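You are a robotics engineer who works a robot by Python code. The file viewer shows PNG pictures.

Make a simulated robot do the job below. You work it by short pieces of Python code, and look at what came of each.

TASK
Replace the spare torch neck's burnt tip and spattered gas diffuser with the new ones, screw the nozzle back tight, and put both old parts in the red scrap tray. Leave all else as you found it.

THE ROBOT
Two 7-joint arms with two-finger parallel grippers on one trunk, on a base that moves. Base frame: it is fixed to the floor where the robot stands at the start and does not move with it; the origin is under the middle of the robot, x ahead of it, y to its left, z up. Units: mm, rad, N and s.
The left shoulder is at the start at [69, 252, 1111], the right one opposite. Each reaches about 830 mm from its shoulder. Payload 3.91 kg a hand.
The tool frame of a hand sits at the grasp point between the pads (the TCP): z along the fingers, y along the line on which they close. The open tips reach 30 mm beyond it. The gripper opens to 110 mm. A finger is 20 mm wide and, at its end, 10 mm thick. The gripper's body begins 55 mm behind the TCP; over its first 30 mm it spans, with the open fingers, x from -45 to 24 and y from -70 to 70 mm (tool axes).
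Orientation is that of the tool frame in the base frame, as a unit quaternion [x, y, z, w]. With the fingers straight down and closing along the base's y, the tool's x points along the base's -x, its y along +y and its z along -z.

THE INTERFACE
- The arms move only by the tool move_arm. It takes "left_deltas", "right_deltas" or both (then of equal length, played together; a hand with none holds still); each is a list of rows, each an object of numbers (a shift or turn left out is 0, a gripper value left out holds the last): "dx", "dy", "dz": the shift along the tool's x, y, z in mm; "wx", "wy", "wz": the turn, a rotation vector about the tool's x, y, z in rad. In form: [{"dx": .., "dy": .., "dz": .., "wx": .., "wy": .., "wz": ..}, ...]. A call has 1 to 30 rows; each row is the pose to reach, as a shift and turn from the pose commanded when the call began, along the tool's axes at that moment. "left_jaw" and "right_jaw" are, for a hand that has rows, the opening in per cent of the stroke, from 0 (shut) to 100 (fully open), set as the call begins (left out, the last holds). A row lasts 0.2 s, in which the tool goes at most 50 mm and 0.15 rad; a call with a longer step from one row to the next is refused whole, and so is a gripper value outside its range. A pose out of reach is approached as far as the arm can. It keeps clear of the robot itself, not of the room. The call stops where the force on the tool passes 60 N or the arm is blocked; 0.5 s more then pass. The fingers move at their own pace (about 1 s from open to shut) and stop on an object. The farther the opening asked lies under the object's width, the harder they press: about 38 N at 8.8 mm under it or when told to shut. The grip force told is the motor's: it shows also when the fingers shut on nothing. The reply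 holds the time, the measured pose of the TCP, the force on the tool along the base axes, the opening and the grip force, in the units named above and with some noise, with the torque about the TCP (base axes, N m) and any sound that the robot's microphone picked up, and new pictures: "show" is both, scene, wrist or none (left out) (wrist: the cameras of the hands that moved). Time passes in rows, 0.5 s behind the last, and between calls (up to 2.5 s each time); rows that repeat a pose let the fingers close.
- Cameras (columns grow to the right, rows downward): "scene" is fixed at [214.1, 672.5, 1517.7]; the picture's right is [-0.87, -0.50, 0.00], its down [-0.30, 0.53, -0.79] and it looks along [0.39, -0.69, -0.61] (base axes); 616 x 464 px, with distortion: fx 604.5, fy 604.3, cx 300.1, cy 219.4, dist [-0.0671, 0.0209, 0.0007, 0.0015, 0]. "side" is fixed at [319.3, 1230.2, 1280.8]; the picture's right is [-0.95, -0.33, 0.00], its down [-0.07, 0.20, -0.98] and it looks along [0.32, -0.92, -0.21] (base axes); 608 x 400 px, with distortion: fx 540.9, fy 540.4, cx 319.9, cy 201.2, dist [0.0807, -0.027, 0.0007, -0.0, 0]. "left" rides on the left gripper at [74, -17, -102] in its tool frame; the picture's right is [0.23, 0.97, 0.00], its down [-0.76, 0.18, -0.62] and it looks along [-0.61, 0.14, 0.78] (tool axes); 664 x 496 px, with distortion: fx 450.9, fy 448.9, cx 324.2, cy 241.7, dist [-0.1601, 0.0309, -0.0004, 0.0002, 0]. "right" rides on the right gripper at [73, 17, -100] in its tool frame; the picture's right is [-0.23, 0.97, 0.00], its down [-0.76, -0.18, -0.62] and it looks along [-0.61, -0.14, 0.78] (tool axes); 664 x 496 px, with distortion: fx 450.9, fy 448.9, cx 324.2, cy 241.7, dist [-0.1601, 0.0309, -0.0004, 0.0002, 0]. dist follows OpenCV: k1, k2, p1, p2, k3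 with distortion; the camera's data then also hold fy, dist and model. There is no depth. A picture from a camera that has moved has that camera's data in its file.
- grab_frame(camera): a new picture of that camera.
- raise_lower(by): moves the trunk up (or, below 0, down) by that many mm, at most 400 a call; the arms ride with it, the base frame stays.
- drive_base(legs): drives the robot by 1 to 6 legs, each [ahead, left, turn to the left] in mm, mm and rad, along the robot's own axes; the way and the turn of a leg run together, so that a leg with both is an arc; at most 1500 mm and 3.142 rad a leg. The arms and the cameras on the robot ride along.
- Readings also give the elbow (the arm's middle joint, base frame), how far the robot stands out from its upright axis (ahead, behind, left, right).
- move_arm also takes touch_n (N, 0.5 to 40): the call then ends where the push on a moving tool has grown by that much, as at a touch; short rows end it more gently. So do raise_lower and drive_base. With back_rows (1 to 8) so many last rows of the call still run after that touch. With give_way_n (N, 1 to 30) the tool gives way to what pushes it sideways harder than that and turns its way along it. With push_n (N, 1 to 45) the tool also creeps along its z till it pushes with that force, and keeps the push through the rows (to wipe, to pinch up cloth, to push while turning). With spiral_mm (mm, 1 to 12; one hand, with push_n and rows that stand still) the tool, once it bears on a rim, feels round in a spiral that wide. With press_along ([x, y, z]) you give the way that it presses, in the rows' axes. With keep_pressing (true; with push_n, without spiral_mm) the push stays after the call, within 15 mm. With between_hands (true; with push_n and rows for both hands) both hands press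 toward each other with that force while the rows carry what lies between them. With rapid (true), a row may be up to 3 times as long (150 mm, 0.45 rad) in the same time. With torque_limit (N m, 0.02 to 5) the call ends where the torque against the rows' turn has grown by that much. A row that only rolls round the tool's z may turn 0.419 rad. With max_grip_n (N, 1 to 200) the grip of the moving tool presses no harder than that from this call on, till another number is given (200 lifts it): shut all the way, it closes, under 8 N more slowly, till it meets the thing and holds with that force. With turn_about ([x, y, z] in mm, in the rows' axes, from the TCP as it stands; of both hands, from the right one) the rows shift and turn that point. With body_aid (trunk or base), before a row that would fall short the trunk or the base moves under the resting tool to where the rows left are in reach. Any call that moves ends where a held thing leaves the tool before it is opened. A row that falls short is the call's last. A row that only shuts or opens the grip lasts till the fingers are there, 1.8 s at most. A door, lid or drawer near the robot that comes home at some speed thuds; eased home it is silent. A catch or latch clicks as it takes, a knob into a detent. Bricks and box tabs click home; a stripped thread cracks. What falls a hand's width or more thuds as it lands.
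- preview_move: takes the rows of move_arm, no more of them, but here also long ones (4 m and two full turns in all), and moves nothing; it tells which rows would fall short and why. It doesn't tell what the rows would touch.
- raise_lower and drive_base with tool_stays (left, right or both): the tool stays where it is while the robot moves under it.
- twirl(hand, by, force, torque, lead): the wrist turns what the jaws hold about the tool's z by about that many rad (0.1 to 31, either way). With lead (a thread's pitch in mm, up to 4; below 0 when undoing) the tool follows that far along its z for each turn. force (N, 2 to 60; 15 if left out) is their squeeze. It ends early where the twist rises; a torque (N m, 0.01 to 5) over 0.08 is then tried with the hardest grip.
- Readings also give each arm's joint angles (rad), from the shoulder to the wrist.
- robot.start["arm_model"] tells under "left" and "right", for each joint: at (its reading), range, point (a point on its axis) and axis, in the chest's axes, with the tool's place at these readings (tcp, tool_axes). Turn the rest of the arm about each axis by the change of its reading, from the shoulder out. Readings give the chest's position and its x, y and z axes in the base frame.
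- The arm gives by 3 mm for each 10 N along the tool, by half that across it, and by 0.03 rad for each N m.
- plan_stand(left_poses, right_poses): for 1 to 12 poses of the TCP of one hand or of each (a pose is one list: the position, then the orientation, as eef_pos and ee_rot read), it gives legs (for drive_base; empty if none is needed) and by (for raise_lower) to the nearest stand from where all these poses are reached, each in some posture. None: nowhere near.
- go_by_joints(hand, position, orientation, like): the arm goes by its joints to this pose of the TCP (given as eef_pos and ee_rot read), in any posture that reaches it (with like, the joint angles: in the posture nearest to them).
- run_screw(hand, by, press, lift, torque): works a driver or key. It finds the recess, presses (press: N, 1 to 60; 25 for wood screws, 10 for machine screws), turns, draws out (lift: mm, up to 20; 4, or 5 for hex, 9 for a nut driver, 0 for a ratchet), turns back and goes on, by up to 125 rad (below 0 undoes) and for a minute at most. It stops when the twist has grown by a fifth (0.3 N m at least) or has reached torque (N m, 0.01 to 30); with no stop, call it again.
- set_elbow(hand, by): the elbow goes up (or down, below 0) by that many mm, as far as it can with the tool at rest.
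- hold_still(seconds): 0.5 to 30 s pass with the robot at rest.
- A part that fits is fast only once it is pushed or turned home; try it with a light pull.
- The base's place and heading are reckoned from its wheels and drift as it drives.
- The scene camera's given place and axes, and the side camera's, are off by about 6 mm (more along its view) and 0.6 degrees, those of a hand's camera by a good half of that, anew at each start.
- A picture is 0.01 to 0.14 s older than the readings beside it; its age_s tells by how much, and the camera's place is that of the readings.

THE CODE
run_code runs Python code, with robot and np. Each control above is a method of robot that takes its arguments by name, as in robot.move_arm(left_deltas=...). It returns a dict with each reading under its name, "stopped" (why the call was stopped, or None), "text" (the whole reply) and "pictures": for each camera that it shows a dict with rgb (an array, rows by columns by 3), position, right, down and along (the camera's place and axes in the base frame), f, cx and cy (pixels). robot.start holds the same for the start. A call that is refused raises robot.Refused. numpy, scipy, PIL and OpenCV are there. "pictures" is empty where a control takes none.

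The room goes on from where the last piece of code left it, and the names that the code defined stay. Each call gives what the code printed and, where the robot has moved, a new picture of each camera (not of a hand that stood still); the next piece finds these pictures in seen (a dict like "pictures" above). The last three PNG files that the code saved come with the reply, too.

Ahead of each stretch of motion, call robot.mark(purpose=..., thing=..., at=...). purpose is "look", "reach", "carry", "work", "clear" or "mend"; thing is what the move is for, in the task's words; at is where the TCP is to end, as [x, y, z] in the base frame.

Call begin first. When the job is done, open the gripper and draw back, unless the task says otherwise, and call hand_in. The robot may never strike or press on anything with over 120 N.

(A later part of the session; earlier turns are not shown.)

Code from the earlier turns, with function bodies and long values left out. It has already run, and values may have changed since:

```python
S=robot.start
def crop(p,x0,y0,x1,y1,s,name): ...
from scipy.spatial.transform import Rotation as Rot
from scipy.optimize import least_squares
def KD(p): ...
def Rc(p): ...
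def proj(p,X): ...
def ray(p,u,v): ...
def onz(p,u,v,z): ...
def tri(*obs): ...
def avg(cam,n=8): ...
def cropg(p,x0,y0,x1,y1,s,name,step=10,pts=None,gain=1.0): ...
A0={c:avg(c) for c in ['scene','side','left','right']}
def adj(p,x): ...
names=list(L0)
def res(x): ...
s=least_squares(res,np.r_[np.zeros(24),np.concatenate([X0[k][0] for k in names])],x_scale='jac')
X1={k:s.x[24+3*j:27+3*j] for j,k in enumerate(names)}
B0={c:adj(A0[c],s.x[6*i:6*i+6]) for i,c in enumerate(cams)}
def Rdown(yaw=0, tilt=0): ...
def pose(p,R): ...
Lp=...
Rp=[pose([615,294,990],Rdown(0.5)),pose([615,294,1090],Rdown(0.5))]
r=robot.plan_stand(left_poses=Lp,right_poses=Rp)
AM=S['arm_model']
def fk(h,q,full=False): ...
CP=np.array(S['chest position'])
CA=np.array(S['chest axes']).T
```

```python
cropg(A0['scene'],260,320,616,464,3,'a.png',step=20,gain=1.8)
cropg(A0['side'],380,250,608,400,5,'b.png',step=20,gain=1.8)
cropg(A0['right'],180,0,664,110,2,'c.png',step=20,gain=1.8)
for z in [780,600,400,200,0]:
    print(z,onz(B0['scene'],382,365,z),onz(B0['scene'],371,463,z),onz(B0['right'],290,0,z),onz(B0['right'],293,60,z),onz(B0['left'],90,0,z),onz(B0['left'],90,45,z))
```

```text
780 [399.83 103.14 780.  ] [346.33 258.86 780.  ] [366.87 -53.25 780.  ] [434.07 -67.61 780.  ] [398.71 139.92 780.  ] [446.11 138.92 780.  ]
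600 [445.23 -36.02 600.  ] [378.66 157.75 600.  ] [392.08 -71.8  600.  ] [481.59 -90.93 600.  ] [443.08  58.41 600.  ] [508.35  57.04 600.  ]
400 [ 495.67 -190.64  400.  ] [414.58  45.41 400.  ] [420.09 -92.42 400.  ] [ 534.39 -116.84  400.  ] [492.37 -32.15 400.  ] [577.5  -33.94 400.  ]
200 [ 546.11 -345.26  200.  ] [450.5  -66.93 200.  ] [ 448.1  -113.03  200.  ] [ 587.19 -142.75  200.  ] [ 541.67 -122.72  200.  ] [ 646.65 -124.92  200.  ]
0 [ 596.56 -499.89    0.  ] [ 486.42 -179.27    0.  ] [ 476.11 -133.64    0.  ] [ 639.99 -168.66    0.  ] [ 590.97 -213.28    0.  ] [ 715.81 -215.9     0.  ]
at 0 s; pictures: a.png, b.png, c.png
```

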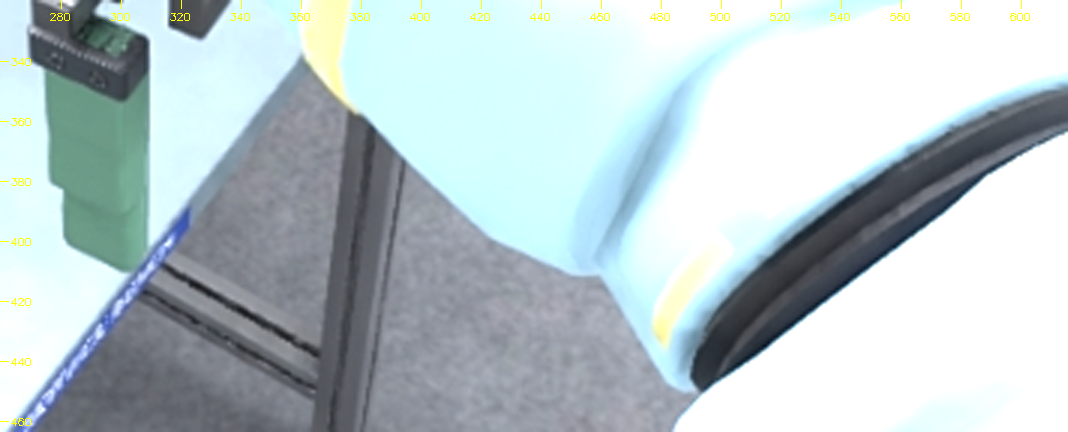

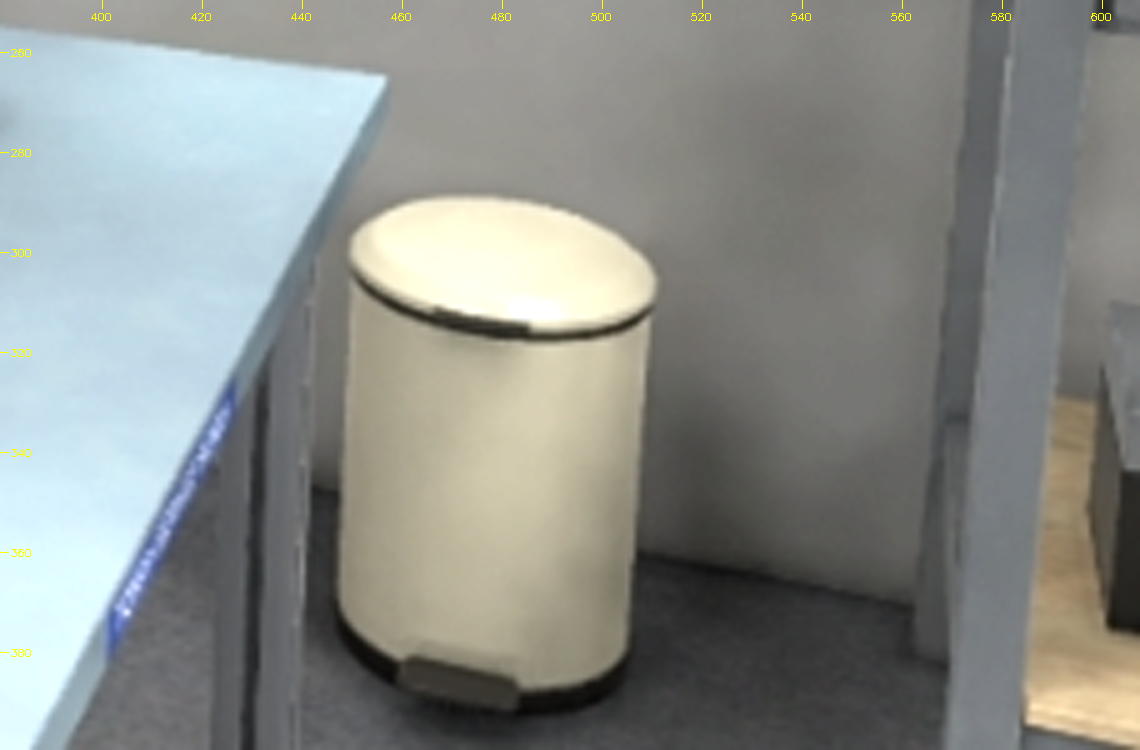

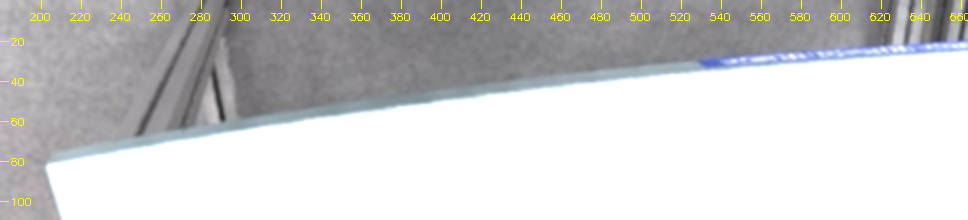

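```python
def ik(h,P,R,cp,ca,q0,w=0.02):
    rng=np.array(AM[h]['range']); Pc=ca.T@(np.array(P)-cp); Rc_=ca.T@R.as_matrix()
    mid=rng.mean(1); half=(rng[:,1]-rng[:,0])/2
    def f(q):
        p,r=fk(h,q)
        return np.r_[(p-Pc),200*Rot.from_matrix(r@Rc_.T).as_rotvec(),w*(q-q0), 3*((q-mid)/half)**8]
    s=least_squares(f,np.clip(q0,rng[:,0]+1e-3,rng[:,1]-1e-3),bounds=(rng[:,0],rng[:,1]),max_nfev=60)
    q=s.x; e=np.linalg.norm(s.fun[:6]); marg=np.minimum(q-rng[:,0],rng[:,1]-q)
    el=cp+ca@fk(h,q,True)[2][3]
    return q,e,marg,el
def stand(x,y,th,dz=0):
    Rz=Rot.from_euler('z',th).as_matrix()
    return Rz@CP+[x,y,dz],Rz@CA
qL=np.array(S['left_joint angles']);qR=np.array(S['right_joint angles'])
for st in [(200,250,-0.2,0),(200,250,-0.2,100),(220,230,0,100)]:
    cp,ca=stand(*st); print('stand',st)
    for h,nm,P_,R_ in [('right','noz',[615,294,990],Rdown(0.6)),('right','nozup',[615,294,1080],Rdown(0.6)),('left','tip',[615,294,1025],Rdown(-0.5)),('left','tipup',[615,294,1080],Rdown(-0.5)),('left','tray',[905,380,880],Rdown(-0.2,0.3)),('left','dif',[634,-1,865],Rdown(-0.5)),('left','difup',[634,-1,960],Rdown(-0.5))]:
        q,e,m,el=ik(h,P_,R_,cp,ca,qL if h=='left' else qR)
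        print('  ',nm,q,'err %.1f'%e,'marg %.2f j%d'%(m.min(),m.argmin()+1),el.round())
```

```text
stand (200, 250, -0.2, 0)
   noz [ 2.34 -0.12 -1.63  1.52 -1.3   1.5  -2.32] err 0.0 marg 0.28 j2 [ 541.   -5. 1195.]
   nozup [ 2.51 -0.12 -1.55  1.42 -1.14  1.6  -2.39] err 0.0 marg 0.28 j2 [ 522.    1. 1248.]
   tip [-0.69  2.5   1.5   2.11  1.9  -1.55  1.16] err 0.1 marg 0.07 j2 [ 613.  603. 1211.]
   tipup [-0.57  2.51  1.52  2.04  2.04 -1.61  1.11] err 0.1 marg 0.05 j2 [ 600.  602. 1245.]
   tray [-0.96  2.51  1.23  1.32  1.52 -1.09  0.73] err 0.1 marg 0.06 j2 [ 631.  598. 1131.]
   dif [-1.15  2.57  1.46  2.04  1.36 -0.86  1.2 ] err 206.0 marg 0.00 j2 [ 637.  579. 1081.]
   difup [-1.05  2.57  1.57  2.05  1.51 -0.95  1.2 ] err 202.6 marg 0.00 j2 [ 638.  578. 1114.]
stand (200, 250, -0.2, 100)
   noz [ 2.1  -0.12 -1.68  1.54 -1.54  1.46 -2.28] err 0.0 marg 0.28 j2 [ 552.   -6. 1215.]
   nozup [ 2.32 -0.12 -1.64  1.53 -1.32  1.49 -2.31] err 0.0 marg 0.28 j2 [ 543.   -6. 1288.]
   tip [-0.87  2.5   1.37  2.17  1.66 -1.42  1.21] err 0.1 marg 0.06 j2 [ 628.  599. 1259.]
   tipup [-0.78  2.5   1.46  2.15  1.79 -1.5   1.19] err 0.1 marg 0.07 j2 [ 621.  602. 1286.]
   tray [-1.13  2.57  1.19  1.22  1.45 -0.93  0.74] err 0.4 marg 0.00 j2 [ 636.  581. 1180.]
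   dif [-1.15  2.57  1.26  2.01  1.26 -0.71  1.22] err 224.0 marg 0.00 j2 [ 636.  580. 1175.]
   difup [-1.15  2.57  1.45  2.04  1.36 -0.86  1.2 ] err 206.6 marg 0.00 j2 [ 637.  579. 1181.]
stand (220, 230, 0, 100)
   noz [ 2.17  0.05 -1.75  1.76 -1.51  1.38 -2.05] err 0.0 marg 0.45 j2 [ 622.  -10. 1235.]
   nozup [ 2.36  0.07 -1.67  1.75 -1.31  1.45 -2.09] err 0.0 marg 0.47 j2 [ 611.  -13. 1300.]
   tip [-1.05  2.57  1.57  2.16  1.58 -1.47  1.08] err 27.2 marg 0.00 j2 [ 584.  639. 1215.]
   tipup [-0.88  2.57  1.57  2.14  1.74 -1.48  1.07] err 27.6 marg 0.00 j2 [ 580.  639. 1263.]
   tray [-1.15  2.57  1.27  1.4   1.31 -0.82  0.76] err 59.7 marg 0.00 j1 [ 582.  640. 1176.]
   dif [-1.15  2.57  1.25  2.12  1.21 -0.64  1.15] err 275.5 marg 0.00 j2 [ 582.  640. 1175.]
   difup [-1.15  2.57  1.42  2.15  1.31 -0.76  1.13] err 257.7 marg 0.00 j2 [ 583.  639. 1180.]
at 0 s; pictures: none, as the robot has not moved
```

```python
rs=np.random.RandomState(0)
def ikall(h,P,R,cp,ca,n=12):
    rng=np.array(AM[h]['range']); out=[]
    for i in range(n):
        q0=rng[:,0]+(rng[:,1]-rng[:,0])*rs.uniform(.15,.85,7)
        q,e,m,el=ik(h,P,R,cp,ca,q0)
        if e<1 and not any(np.abs(q-o[0]).max()<0.5 for o in out): out.append((q,m,el))
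    return sorted(out,key=lambda o:-o[1].min())
for st in [(200,230,-0.2,0),(200,230,-0.2,100)]:
    cp,ca=stand(*st); print('stand',st)
    for h,nm,P_,R_ in [('left','tip',[615,294,1025],Rdown(-0.5)),('left','tray',[905,380,880],Rdown(-0.2,0.3)),('left','dif',[634,-1,865],Rdown(-0.5))]:
        for q,m,el in ikall(h,P_,R_,cp,ca):
            print('  ',nm,q,'marg %.2f j%d'%(m.min(),m.argmin()+1),el.round())
```

```text
stand (200, 230, -0.2, 0)
   tip [ 2.46  0.7  -1.66  2.15 -1.23  1.55 -2.01] marg 0.36 j4 [ 605.  602. 1211.]
   tip [ 2.46  0.7  -1.65  2.15  1.91 -1.55  1.13] marg 0.36 j4 [ 605.  603. 1211.]
   tip [-0.66  2.44  1.46  2.15  1.92 -1.54  1.12] marg 0.13 j2 [ 603.  603. 1216.]
   tip [-0.66  2.44  1.46  2.15 -1.22  1.54 -2.02] marg 0.13 j2 [ 603.  602. 1216.]
   tray [ 1.9   0.7  -1.42  1.34  1.25 -1.33  0.65] marg 0.68 j6 [ 621.  598. 1065.]
   tray [ 2.09  0.7  -1.75  1.34 -1.71  1.17 -2.45] marg 0.55 j7 [ 625.  596. 1110.]
   tray [ 1.6   0.59 -0.88  1.34  0.92 -1.58  0.52] marg 0.43 j6 [611. 574. 993.]
   tray [ 1.39 -0.17  0.34  1.34 -0.34 -1.84 -0.3 ] marg 0.16 j6 [576. 365. 922.]
   tray [ 1.46 -0.31  0.56  1.34  2.57  1.77  2.69] marg 0.10 j2 [573. 326. 943.]
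   tray [-0.92  2.47  1.18  1.34  1.56 -1.06  0.7 ] marg 0.09 j2 [ 626.  590. 1138.]
   tray [ 2.47 -0.36  2.47  1.34  1.19  0.77  2.37] marg 0.04 j2 [ 594.  305. 1211.]
   dif [ 1.99 -0.2  -1.64  1.18  1.51 -1.49  1.09] marg 0.20 j2 [ 611.  306. 1081.]
stand (200, 230, -0.2, 100)
   tip [ 2.27  0.7  -1.76  2.21 -1.49  1.43 -1.96] marg 0.31 j4 [ 620.  600. 1256.]
   tip [ 2.27  0.7  -1.76  2.21  1.65 -1.43  1.18] marg 0.30 j4 [ 620.  600. 1256.]
   tray [ 1.45  0.54 -0.89  1.23  0.83 -1.39  0.48] marg 0.61 j6 [ 594.  564. 1051.]
   tray [ 1.81  0.65 -1.58  1.23 -1.91  1.1  -2.48] marg 0.52 j7 [ 621.  584. 1135.]
   tray [ 1.22  0.17 -0.14  1.23  0.21 -1.63  0.08] marg 0.38 j6 [562. 467. 981.]
   tray [ 1.34 -0.3   0.62  1.23  2.61  1.54  2.7 ] marg 0.10 j2 [ 551.  332. 1010.]
   tray [-1.06  2.55  1.07  1.23  1.53 -0.86  0.72] marg 0.02 j2 [ 635.  568. 1196.]
   dif [ 1.73 -0.23 -1.6   1.06  1.25 -1.45  1.01] marg 0.17 j2 [ 588.  301. 1101.]
   dif [ 1.74 -0.23 -1.61  1.06 -1.88  1.44 -2.12] marg 0.17 j2 [ 589.  301. 1103.]
at 0 s; pictures: none, as the robot has not moved
```

```python
qLreg=np.array([2.4,0.5,-1.66,2.0,1.9,-1.55,1.1])
for st in [(230,330,0,0),(220,320,0.1,0),(200,340,0.1,0),(240,360,0,0)]:
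    cp,ca=stand(*st); print('stand',st)
    for h,nm,P_,R_ in [('left','noz',[615,294,990],Rdown(-0.6)),('left','nozup',[615,294,1090],Rdown(-0.6)),('left','park',[520,520,1090],Rdown(-0.6)),('right','tip',[615,294,1025],Rdown(0.5)),('right','tipup',[615,294,1090],Rdown(0.5)),('right','tray',[900,365,875],Rdown(0.5,0.4)),('right','dif',[634,-1,865],Rdown(0.2)),('right','difup',[634,-1,960],Rdown(0.2))]:
        q,e,m,el=ik(h,P_,R_,cp,ca,qLreg if h=='left' else qR)
        print('  ',nm,q,'err %.1f'%e,'marg %.2f j%d'%(m.min(),m.argmin()+1),el.round())
```

```text
stand (230, 330, 0, 0)
   noz [ 2.38  0.15 -1.65  1.85  1.85 -1.45  1.08] err 0.0 marg 0.55 j2 [ 618.  601. 1207.]
   nozup [ 2.53  0.15 -1.53  1.73  2.03 -1.6   1.  ] err 0.0 marg 0.41 j6 [ 598.  601. 1258.]
   park [ 2.57  0.89 -1.4   2.41  2.2  -1.69  0.99] err 0.1 marg 0.10 j4 [ 500.  823. 1225.]
   tip [ 2.44  0.37 -1.62  2.   -1.22  1.51 -2.03] err 0.0 marg 0.50 j6 [ 599.  -14. 1223.]
   tipup [ 2.54  0.37 -1.54  1.91 -1.09  1.61 -2.08] err 0.0 marg 0.40 j6 [ 586.  -12. 1255.]
   tray [ 2.07  0.02 -1.79  0.97 -1.65  1.03 -2.63] err 0.0 marg 0.37 j7 [ 632.  103. 1102.]
   dif [ 2.06  1.25 -1.74  2.18 -1.68  1.42 -2.4 ] err 0.0 marg 0.33 j4 [ 431. -228. 1103.]
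   difup [ 2.37  1.26 -1.76  2.19 -1.45  1.59 -2.41] err 0.0 marg 0.32 j4 [ 426. -229. 1142.]
stand (220, 320, 0.1, 0)
   noz [ 2.38  0.06 -1.65  1.75  1.86 -1.46  0.96] err 0.0 marg 0.46 j2 [ 583.  600. 1206.]
   nozup [ 2.53  0.06 -1.54  1.63  2.03 -1.6   0.89] err 0.0 marg 0.41 j6 [ 562.  597. 1258.]
   park [ 2.57  0.81 -1.46  2.31  2.14 -1.67  0.86] err 0.0 marg 0.20 j4 [ 460.  819. 1232.]
   tip [ 2.45  0.46 -1.63  2.04 -1.23  1.52 -1.98] err 0.0 marg 0.47 j4 [ 615.  -15. 1221.]
   tipup [ 2.55  0.45 -1.55  1.95 -1.09  1.62 -2.02] err 0.0 marg 0.39 j6 [ 602.  -13. 1252.]
   tray [ 2.09  0.15 -1.8   1.06 -1.67  1.03 -2.56] err 0.0 marg 0.45 j7 [ 648.   91. 1106.]
   dif [ 2.02  1.38 -1.7   2.24 -1.69  1.43 -2.38] err 0.0 marg 0.27 j4 [ 437. -234. 1101.]
   difup [ 2.36  1.39 -1.74  2.25 -1.46  1.62 -2.38] err 0.0 marg 0.27 j4 [ 433. -235. 1130.]
stand (200, 340, 0.1, 0)
   noz [ 2.37 -0.01 -1.66  1.62  1.86 -1.47  0.9 ] err 0.0 marg 0.39 j2 [ 564.  598. 1204.]
   nozup [ 2.53 -0.01 -1.56  1.5   2.03 -1.6   0.82] err 0.0 marg 0.39 j2 [ 544.  593. 1257.]
   park [ 2.56  0.73 -1.48  2.24  2.11 -1.66  0.85] err 0.0 marg 0.27 j4 [ 459.  820. 1238.]
   tip [ 2.45  0.52 -1.65  2.02 -1.23  1.53 -2.06] err 0.0 marg 0.48 j6 [ 590.  -14. 1218.]
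   tipup [ 2.55  0.51 -1.58  1.93 -1.1   1.63 -2.11] err 0.0 marg 0.38 j6 [ 578.  -11. 1250.]
   tray [ 2.08  0.16 -1.8   0.99 -1.63  1.02 -2.65] err 0.0 marg 0.35 j7 [ 628.  107. 1104.]
   dif [ 2.03  1.39 -1.7   2.15 -1.67  1.43 -2.47] err 0.0 marg 0.36 j4 [ 416. -214. 1102.]
   difup [ 2.36  1.39 -1.75  2.16 -1.47  1.63 -2.48] err 0.0 marg 0.36 j4 [ 412. -215. 1130.]
stand (240, 360, 0, 0)
   noz [ 2.38  0.06 -1.64  1.79  1.85 -1.46  1.11] err 0.0 marg 0.46 j2 [ 629.  601. 1207.]
   nozup [ 2.53  0.06 -1.52  1.68  2.03 -1.6   1.04] err 0.0 marg 0.41 j6 [ 608.  602. 1258.]
   park [ 2.55  0.78 -1.36  2.41  2.21 -1.66  1.1 ] err 0.1 marg 0.10 j4 [ 535.  825. 1234.]
   tip [ 2.45  0.47 -1.61  2.09 -1.22  1.52 -2.03] err 0.0 marg 0.42 j4 [ 599.  -14. 1221.]
   tipup [ 2.55  0.46 -1.53  2.   -1.08  1.62 -2.08] err 0.0 marg 0.39 j6 [ 586.  -12. 1252.]
   tray [ 2.1   0.13 -1.81  1.13 -1.66  1.02 -2.58] err 0.0 marg 0.42 j7 [ 643.   95. 1109.]
   dif [ 2.05  1.35 -1.73  2.19 -1.68  1.43 -2.49] err 0.0 marg 0.32 j4 [ 411. -209. 1103.]
   difup [ 2.36  1.35 -1.75  2.2  -1.46  1.62 -2.5 ] err 0.0 marg 0.32 j4 [ 407. -210. 1133.]
at 0 s; pictures: none, as the robot has not moved
```

```python
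robot.mark(purpose='reach',thing='torch neck nozzle',at=[590,690,1157])
r=robot.drive_base(legs=[[80,220,0],[155,96,0]])
print(r['text']); last=r
```

```text
clock: 4.2
left_eef_pos: [587.3, 671.8, 1157.4]
left_ee_rot: [0.004, 1.0, 0.0, 0.0]
left_contact_force: [-0.7, 1.3, -0.8]
left_torque: [-0.04, -0.01, -0.01]
left_gripper_width: 109.9
left_finger_force: 0.0
left_joint angles: [0.475, 2.077, 0.511, 2.028, 2.238, -1.717, 0.651]
left_elbow: [335.7, 837.7, 1282.5]
right_eef_pos: [595.2, 284.2, 1219.6]
right_ee_rot: [0.003, 1.0, -0.001, 0.002]
right_contact_force: [0.4, 0.5, 0.1]
right_torque: [-0.01, -0.02, -0.01]
right_gripper_width: 109.9
right_finger_force: 0.1
right_joint angles: [2.522, 0.188, -1.138, 1.632, -1.051, 2.011, -1.482]
right_elbow: [594.5, 9.8, 1265.6]
trunk travel left (down, up): [-375.0, 139.0]
robot x, y, heading: [228.7, 300.3, -0.008]
stands out: [442.0, 300.0, 616.0, 356.0]
chest position: [281.3, 300.7, 1119.9]
chest axes: [[0.8751, -0.0055, -0.4839], [0.0065, 1.0, 0.0002], [0.4839, -0.0033, 0.8751]]
at 4 s; pictures: scene, right, left, side
```

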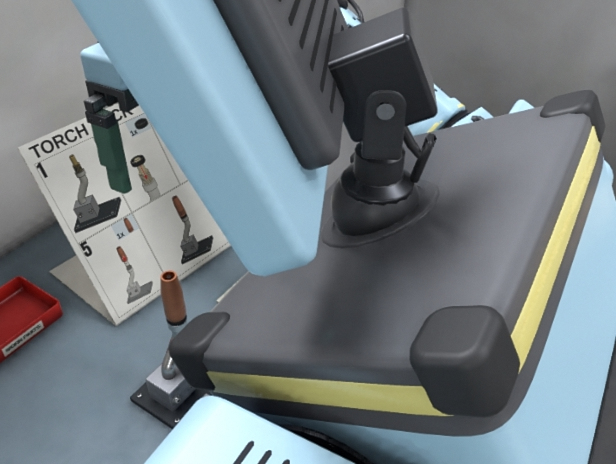

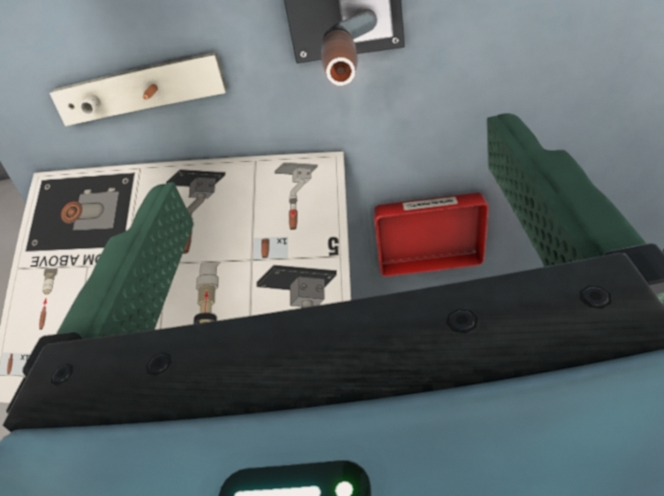

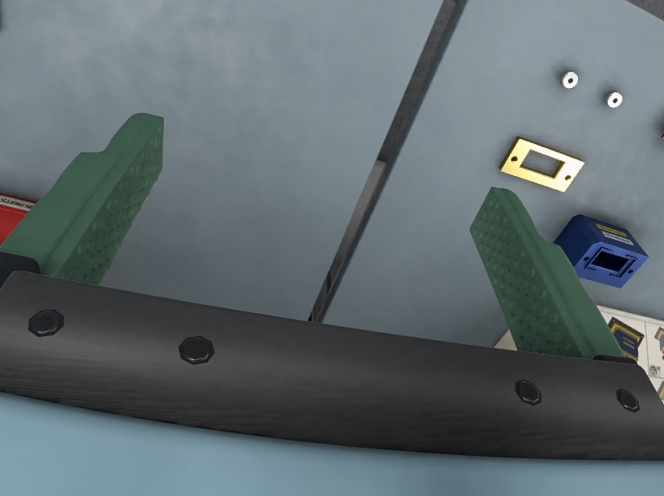

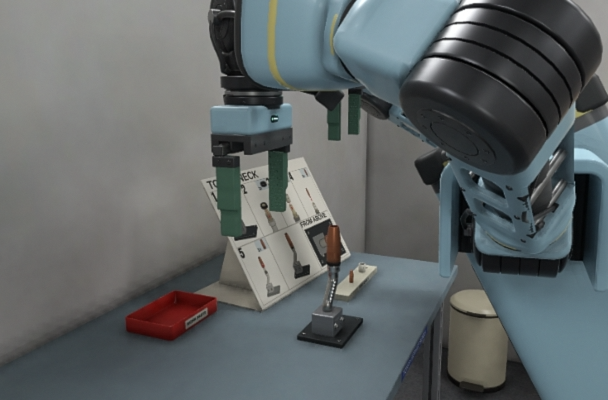

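```python
A1={c:avg(c) for c in ['right']}
pr=A1['right']; pb=adj(pr,s.x[18:24]) if False else pr
pts=proj(pr,np.array([X1[k] for k in names]))
for k,uv in zip(names,pts): print(k,uv)
cropg(pr,275,0,415,100,8,'a.png',pts=pts)
cropg(pr,40,40,240,135,6,'b.png',pts=pts)
cropg(pr,365,180,500,285,7,'c.png')
```

```text
s_nr [293.48 -16.23]
s_nl [393.54 -32.12]
s_fl [398.85  37.55]
s_fr [305.49  52.81]
b_nl [391.9  -11.08]
b_nr [343.2   -3.97]
b_fl [396.7   33.25]
noz_top [347.68  66.34]
tip_top [146.03  95.64]
tip_base [154.6  86.1]
dif_top [ 86.95 106.63]
h_nl [215.58  53.07]
h_fl [226.93  90.85]
h_nr [49.69 91.97]
ring [342.99  42.16]
at 4 s; pictures: a.png, b.png, c.png
```

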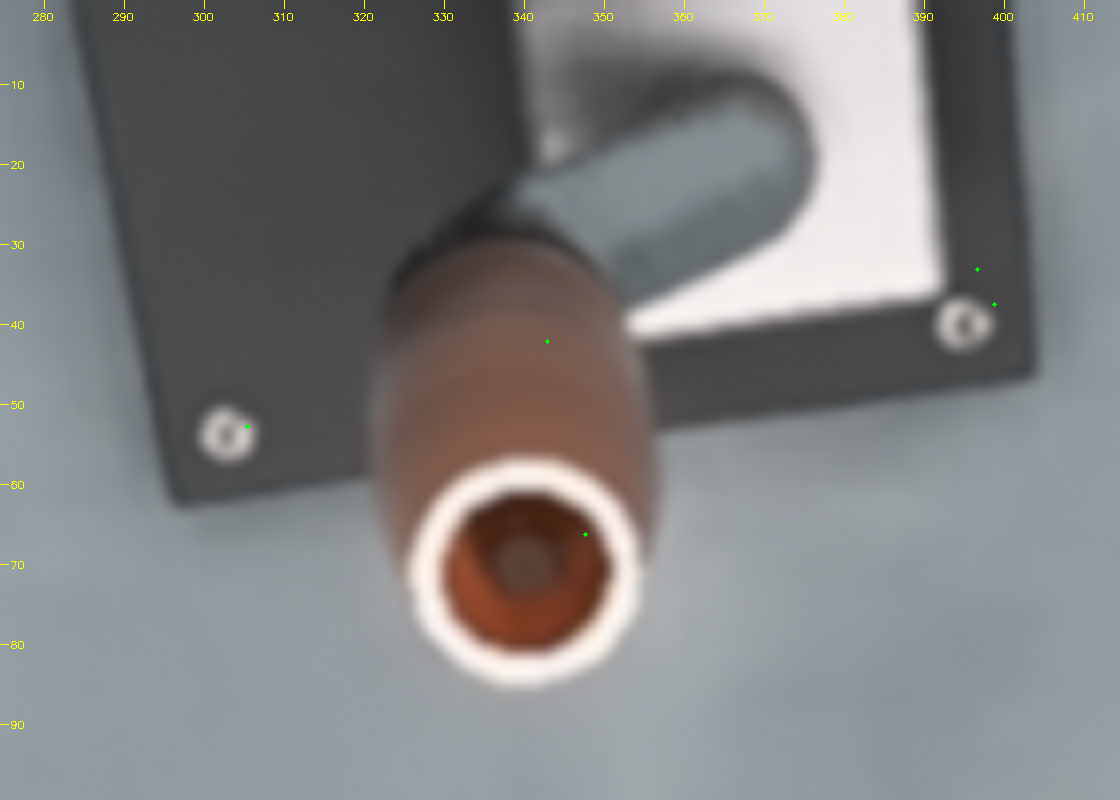

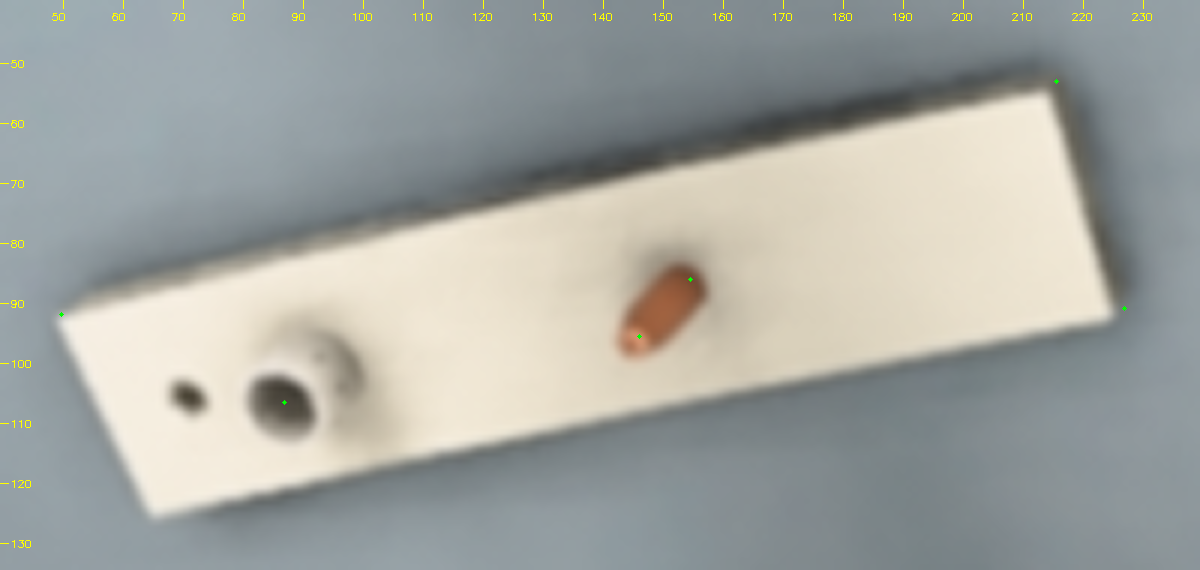

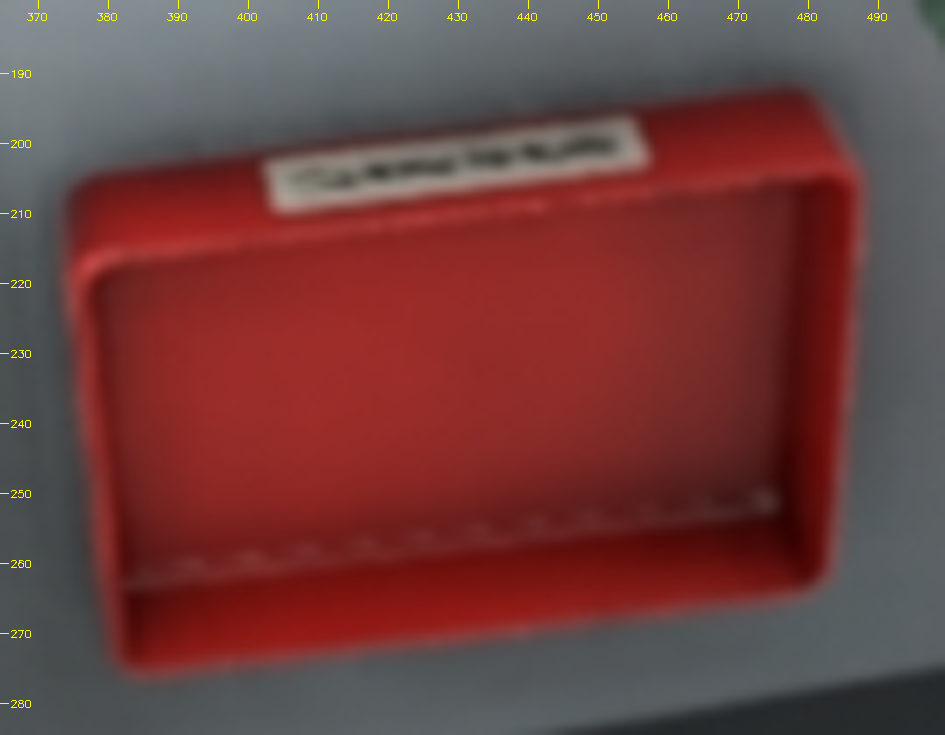

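```python
print('noz',onz(pr,340.2,71,1021), 'screws',onz(pr,303,53.7,825.5),onz(pr,395,40,825.5))
print('tip',onz(pr,145.3,96.3,860),onz(pr,153,87,831),'dif',onz(pr,86.5,107.3,851))
print('tray',[onz(pr,u,v,845) for u,v in [(375,217),(487.5,203.5),(483,264),(381.5,276.5)]])
print('noz top dia',np.linalg.norm(onz(pr,325.7,71,1021)-onz(pr,354.8,71,1021)),np.linalg.norm(onz(pr,330,71,1021)-onz(pr,351,71,1021)),'body',np.linalg.norm(onz(pr,320.7,57,990)-onz(pr,357,57,990)))
def cur(h,r=None):
    r=r or last
    return np.array(r[h+'_eef_pos'],float),Rot.from_quat(r[h+'_ee_rot'])
def chest(r=None):
    r=r or last
    return np.array(r['chest position']),np.array(r['chest axes']).T
def rows_from(p0,R0,poses):
    out=[]
    for p,R in poses:
        d=R0.inv().apply(np.array(p,float)-p0); w=(R0.inv()*R).as_rotvec()
        out.append(dict(dx=float(d[0]),dy=float(d[1]),dz=float(d[2]),wx=float(w[0]),wy=float(w[1]),wz=float(w[2])))
    return out
cp,ca=chest()
for yaw in [-0.3,-0.6,0,0.3]:
  for P_ in ([600,330,1110],[617,290,990]):
    q,e,m,el=ik('left',P_,Rdown(yaw),cp,ca,qLreg); print(yaw,q,e.round(1),m.min().round(2),el.round())
p0,R0=cur('left')
print(robot.preview_move(left_deltas=rows_from(p0,R0,[([600,500,1120],Rdown(-0.3)),([610,400,1100],Rdown(-0.6))]))['text'])
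p1,R1=cur('right')
print(robot.preview_move(left_deltas=rows_from(p0,R0,[([600,500,1120],Rdown(-0.3)),([610,400,1100],Rdown(-0.5)),([610,290,1080],Rdown(-0.6)),([617,290,990],Rdown(-0.6))]),right_deltas=rows_from(p1,R1,[([590,120,1160],Rdown(0.1)),([590,40,1100],Rdown(0.2)),([590,10,1080],Rdown(0.2)),([590,10,1080],Rdown(0.2))]))['text'])
```

```text
noz [ 616.27  289.75 1021.  ] screws [648.97 247.38 825.5 ] [656.7  346.25 825.5 ]
tip [640.18  75.22 860.  ] [639.87  74.54 831.  ] dif [634.73  -2.24 851.  ]
tray [array([866.95, 286.25, 845.  ]), array([879.01, 432.13, 845.  ]), array([984.43, 424.56, 845.  ]), array([973.48, 278.09, 845.  ])]
noz top dia 19.305120759262206 13.930823827746629 body 26.152003650935956
-0.3 [ 2.57  0.35 -1.49  1.91  2.09 -1.64  1.31] 0.0 0.37 [ 585.  636. 1264.]
-0.3 [ 2.38  0.23 -1.66  1.92  1.85 -1.46  1.37] 0.0 0.55 [ 617.  598. 1207.]
-0.6 [ 2.57  0.35 -1.49  1.91  2.09 -1.64  1.01] 0.0 0.37 [ 585.  636. 1264.]
-0.6 [ 2.38  0.23 -1.66  1.92  1.85 -1.46  1.07] 0.0 0.55 [ 617.  598. 1207.]
0 [ 2.57  0.35 -1.49  1.91  2.09 -1.64  1.61] 0.0 0.37 [ 585.  636. 1264.]
0 [ 2.38  0.23 -1.66  1.92  1.85 -1.46  1.67] 0.0 0.55 [ 617.  598. 1207.]
0.3 [ 2.57  0.35 -1.49  1.91  2.09 -1.64  1.91] 0.0 0.37 [ 585.  636. 1265.]
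0.3 [ 2.38  0.23 -1.66  1.92  1.85 -1.45  1.96] 0.0 0.55 [ 617.  598. 1208.]
left hand would fall short: row 2 (row 2: joint 2 at its end (1 is at the shoulder); short by 9.0 mm and 0.035 rad; another posture of the arm reaches the last pose; with body_aid the robot looks for a place from which the rows are in reach)
left hand would fall short: row 2, 3, 4 (row 2: joint 2 at its end (1 is at the shoulder); short by 9.0 mm and 0.017 rad; the last pose is in reach with the trunk moved by 50.0 mm; with body_aid the robot looks for a place from which the rows are in reach)
at 4 s; pictures: scene, side
```

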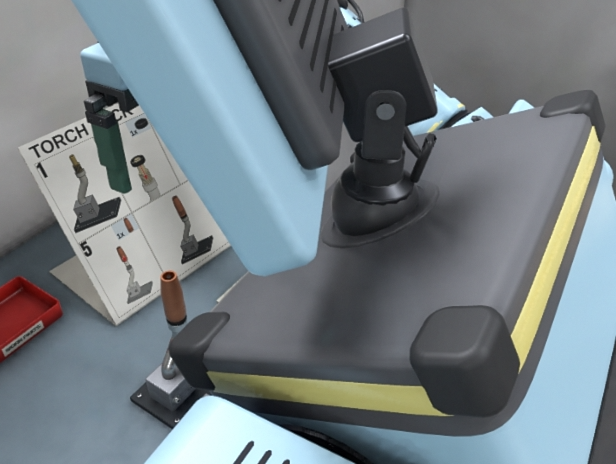

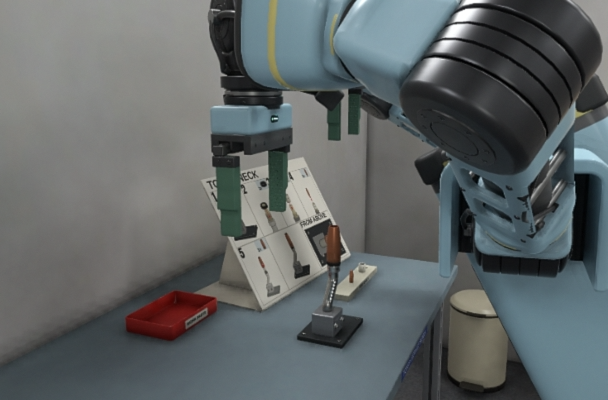

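```python
from scipy.interpolate import PchipInterpolator, CubicSpline
def spline_poses(p0,R0,wps,n=None,vmax=42,wmax=0.125,rnd=25):
    # polyline with rounded corners, eased ends
    ps=[np.array(p0,float)]+[np.array(w[0],float) for w in wps]; Rs=[R0]+[w[1] for w in wps]
    rv=[(R0.inv()*R).as_rotvec() for R in Rs]
    X=np.c_[np.array(ps),np.array(rv)]
    seg=np.maximum(np.linalg.norm(np.diff(X[:,:3],axis=0),axis=1),np.linalg.norm(np.diff(X[:,3:],axis=0),axis=1)*vmax/wmax)+1e-6
    t=np.r_[0,np.cumsum(seg)]; Ltot=t[-1]
    tt=np.linspace(0,Ltot,600); D=np.array([np.interp(tt,t,X[:,i]) for i in range(6)]).T
    k=int(min(rnd/Ltot,0.4)*600)
    if k>1 and len(wps)>1:
        ext=np.r_[2*D[0]-D[k:0:-1],D,2*D[-1]-D[-2:-k-2:-1]]
        w=np.hanning(2*k+1);w/=w.sum()
        D=np.array([np.convolve(ext[:,i],w,'valid') for i in range(6)]).T
    if n is None: n=max(2,int(np.ceil(Ltot/vmax/0.75)))
    u=np.arange(1,n+1)/n; a=0.25
    sp=np.where(u<a,u*u/(2*a),np.where(u<1-a,u-a/2,1-a-(1-u)**2/(2*a)))/(1-a)
    out=[]
    for x in sp:
        d=np.array([np.interp(x*Ltot,tt,D[:,i]) for i in range(6)])
        out.append((d[:3],R0*Rot.from_rotvec(d[3:])))
    return out
def brief(r,hs=('left','right')):
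    print('t',r['clock'],'stopped:',r['stopped'])
    for h in hs:
        p,R=cur(h,r); M=R.as_matrix()
        print(h,p,'yaw %.3f'%np.arctan2(-M[1,0],-M[0,0]),'z',M[:,2].round(3).tolist(),'F',r[h+'_contact_force'],'T',r[h+'_torque'],'w',r[h+'_gripper_width'],'g',r[h+'_finger_force'],'q',np.array(r[h+'_joint angles']),'el',r[h+'_elbow'])
    ex=[l for l in r['text'].split('\n') if not l.startswith(('left_','right_','clock','trunk travel','robot x','stands out','chest'))]
    if ex: print('\n'.join(ex))
def go(left=None,right=None,vmax=42,preview=False,hold=0,rnd=25,**kw):
    global last
    W={h:w for h,w in (('left',left),('right',right)) if w is not None}
    n=max(len(spline_poses(*cur(h),w,vmax=vmax,rnd=rnd)) for h,w in W.items())
    a={}
    for h,w in W.items():
        ps=spline_poses(*cur(h),w,n=n,vmax=vmax,rnd=rnd); ps+=[ps[-1]]*hold
        a[h+'_deltas']=rows_from(*cur(h),ps)
    if preview:
        print(n,robot.preview_move(**a)['text']); return
    r=robot.move_arm(**a,**kw); last=r; brief(r,W.keys()); return r
qa=np.array(last['left_joint angles'])
qb,e,m,el=ik('left',[600,310,1090],Rdown(-0.6),cp,ca,qLreg); print(qb,e,m)
for u in np.linspace(0,1,11):
    q=qa+(qb-qa)*u; P_,R_,pts,_=fk('left',q,True)
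    print(round(u,1),(cp+ca@P_).round(),(ca@R_)[:,2],(cp+ca@pts[3]).round())
go(right=[([590,20,1080],Rdown(0.2))],preview=True)
```

```text
[ 2.53  0.29 -1.51  1.9   2.05 -1.6   1.04] 0.0069384160076832865 [0.43 0.69 1.05 0.61 0.82 0.4  1.96]
0.0 [ 587.  671. 1157.] [ 0. -0. -1.] [ 334.  836. 1284.]
0.1 [ 583.  701. 1140.] [ 0.05 -0.18 -0.98] [ 310.  865. 1229.]
0.2 [ 589.  708. 1115.] [ 0.08 -0.35 -0.93] [ 311.  881. 1170.]
0.3 [ 605.  690. 1093.] [ 0.08 -0.5  -0.86] [ 334.  885. 1116.]
0.4 [ 627.  650. 1080.] [ 0.03 -0.6  -0.8 ] [ 378.  876. 1077.]
0.5 [ 646.  592. 1079.] [-0.04 -0.65 -0.76] [ 433.  855. 1057.]
0.6 [ 655.  524. 1088.] [-0.13 -0.64 -0.76] [ 492.  822. 1062.]
0.7 [ 651.  454. 1099.] [-0.19 -0.56 -0.81] [ 544.  780. 1090.]
0.8 [ 635.  390. 1106.] [-0.2  -0.42 -0.89] [ 582.  731. 1137.]
0.9 [ 614.  341. 1102.] [-0.14 -0.22 -0.96] [ 599.  676. 1195.]
1.0 [ 600.  310. 1090.] [ 0.  0. -1.] [ 594.  618. 1256.]
10 every row is in reach
at 4 s; pictures: scene, side
```

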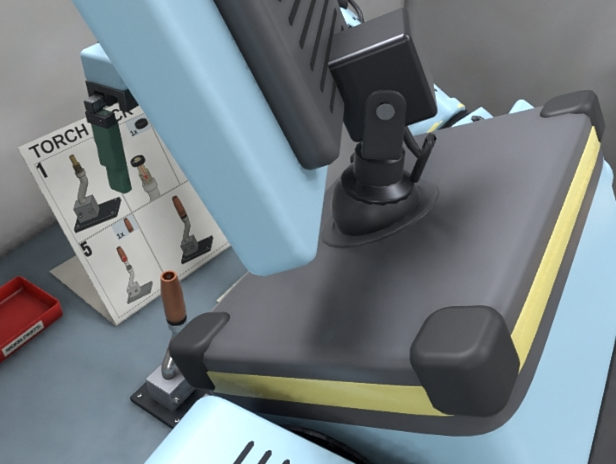

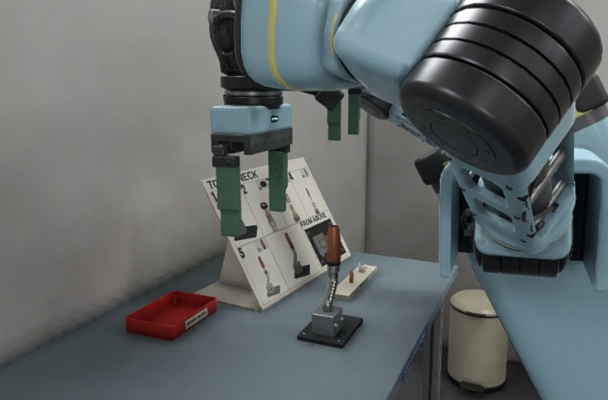

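```python
robot.mark(purpose='clear',thing='room above the nozzle',at=[590,20,1080])
go(right=[([590,20,1080],Rdown(0.2))],right_jaw=30)
tgt=[614,292,1090]
qb,e,m,el=ik('left',tgt,Rdown(-0.6),*chest(),qLreg)
robot.mark(purpose='reach',thing='nozzle',at=tgt)
r=robot.go_by_joints(hand='left',position=tgt,orientation=[float(x) for x in Rdown(-0.6).as_quat()],like=[float(x) for x in qb]); last=r; brief(r)
```

```text
t 6.5 stopped: None
right [ 588.    19.7 1080.5] yaw 0.198 z [-0.0, 0.002, -1.0] F [-0.4, 0.1, 1.1] T [-0.02, -0.03, 0.0] w 32.4 g 0.1 q [ 2.37  1.13 -1.35  2.25 -1.15  1.86 -2.15] el [455.5, -239.5, 1170.3]
right joints allow a turn about the tool's z of: [5.236, -0.873]
t 11.8 stopped: None
left [ 614.4  292.7 1090.5] yaw -0.597 z [-0.004, 0.001, -1.0] F [-0.2, 0.3, 0.9] T [0.03, 0.0, 0.0] w 109.9 g 0.1 q [ 2.48  0.23 -1.48  1.81  2.   -1.65  1.03] el [607.7, 602.4, 1244.4]
right [ 588.1   19.9 1080.6] yaw 0.196 z [-0.0, 0.002, -1.0] F [-0.2, -0.5, 0.3] T [0.02, -0.01, -0.03] w 32.4 g 0.1 q [ 2.4   1.13 -1.36  2.25 -1.14  1.86 -2.15] el [455.5, -239.5, 1170.3]
at 12 s; pictures: scene, right, left, side
```

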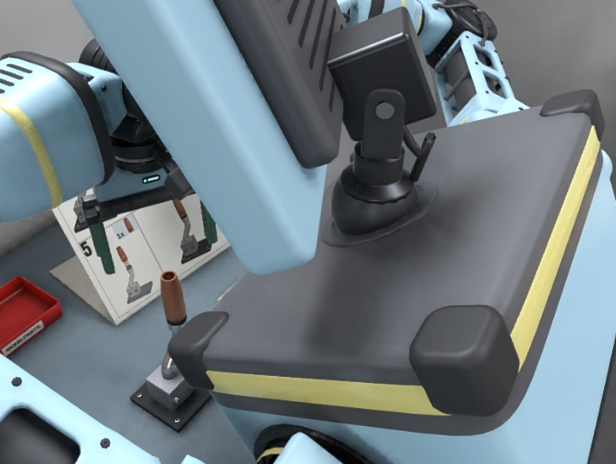

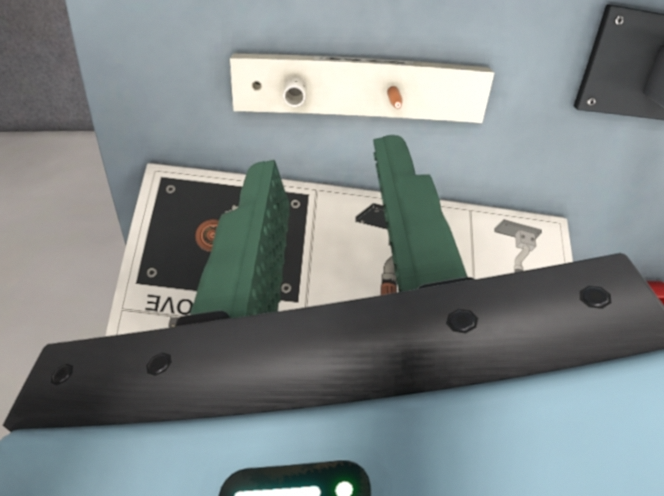

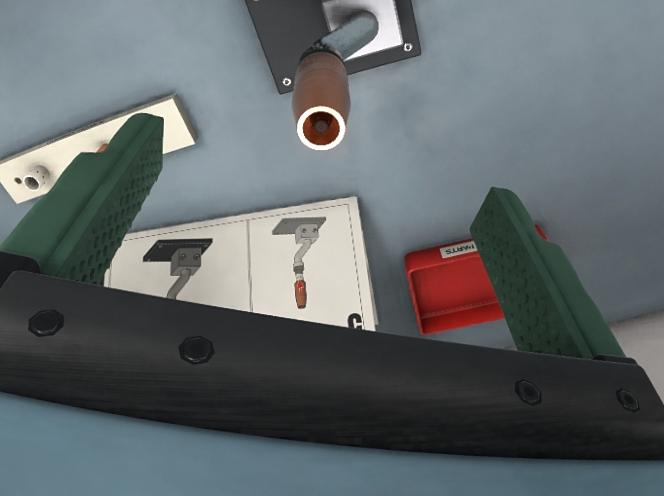

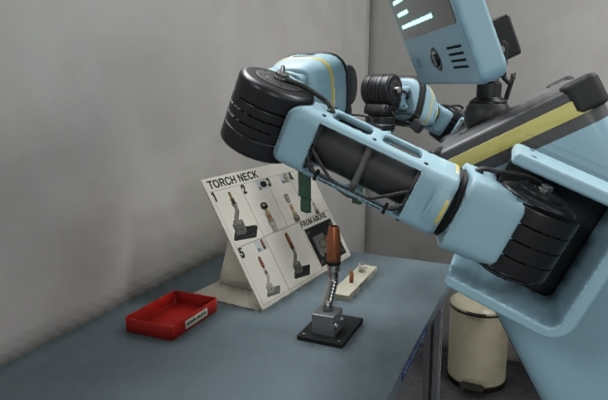

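```python
def state():
    global last
    r=robot.grab_frame(camera='side'); return r
print(state().keys())
A2={c:avg(c) for c in ['left','right']}
def tool_pts(h,pts,r=None):
    p,R=cur(h,r); return p+R.apply(np.array(pts,float))
def fing(w): return [[sx*10,sy*w/2,z] for sx in (-1,1) for sy in (-1,1) for z in (30,20,0,-20)]
pl=A2['left']
fp=proj(pl,tool_pts('left',fing(109.9)))
cropg(pl,90,100,200,260,6,'a.png',pts=fp)
cropg(pl,450,170,580,330,6,'b.png',pts=fp)
cropg(pl,260,20,430,165,7,'c.png')
for h in ['left','right']:
    p,R=cur(h); q=A2[h]
    print(h,R.inv().apply(q['position']-p),R.inv().apply(Rc(q)).round(4).tolist())
```

```text
dict_keys(['stopped', 'text', 'taken', 'pictures'])
left [  74.21  -16.54 -100.5 ] [[0.2266, 0.974, -0.0005], [-0.7613, 0.1768, -0.6239], [-0.6076, 0.1417, 0.7815]]
right [ 72.07  17.6  -99.38] [[-0.2252, 0.9743, -0.0005], [-0.762, -0.1764, -0.6231], [-0.6072, -0.14, 0.7822]]
at 12 s; pictures: a.png, b.png, c.png
```

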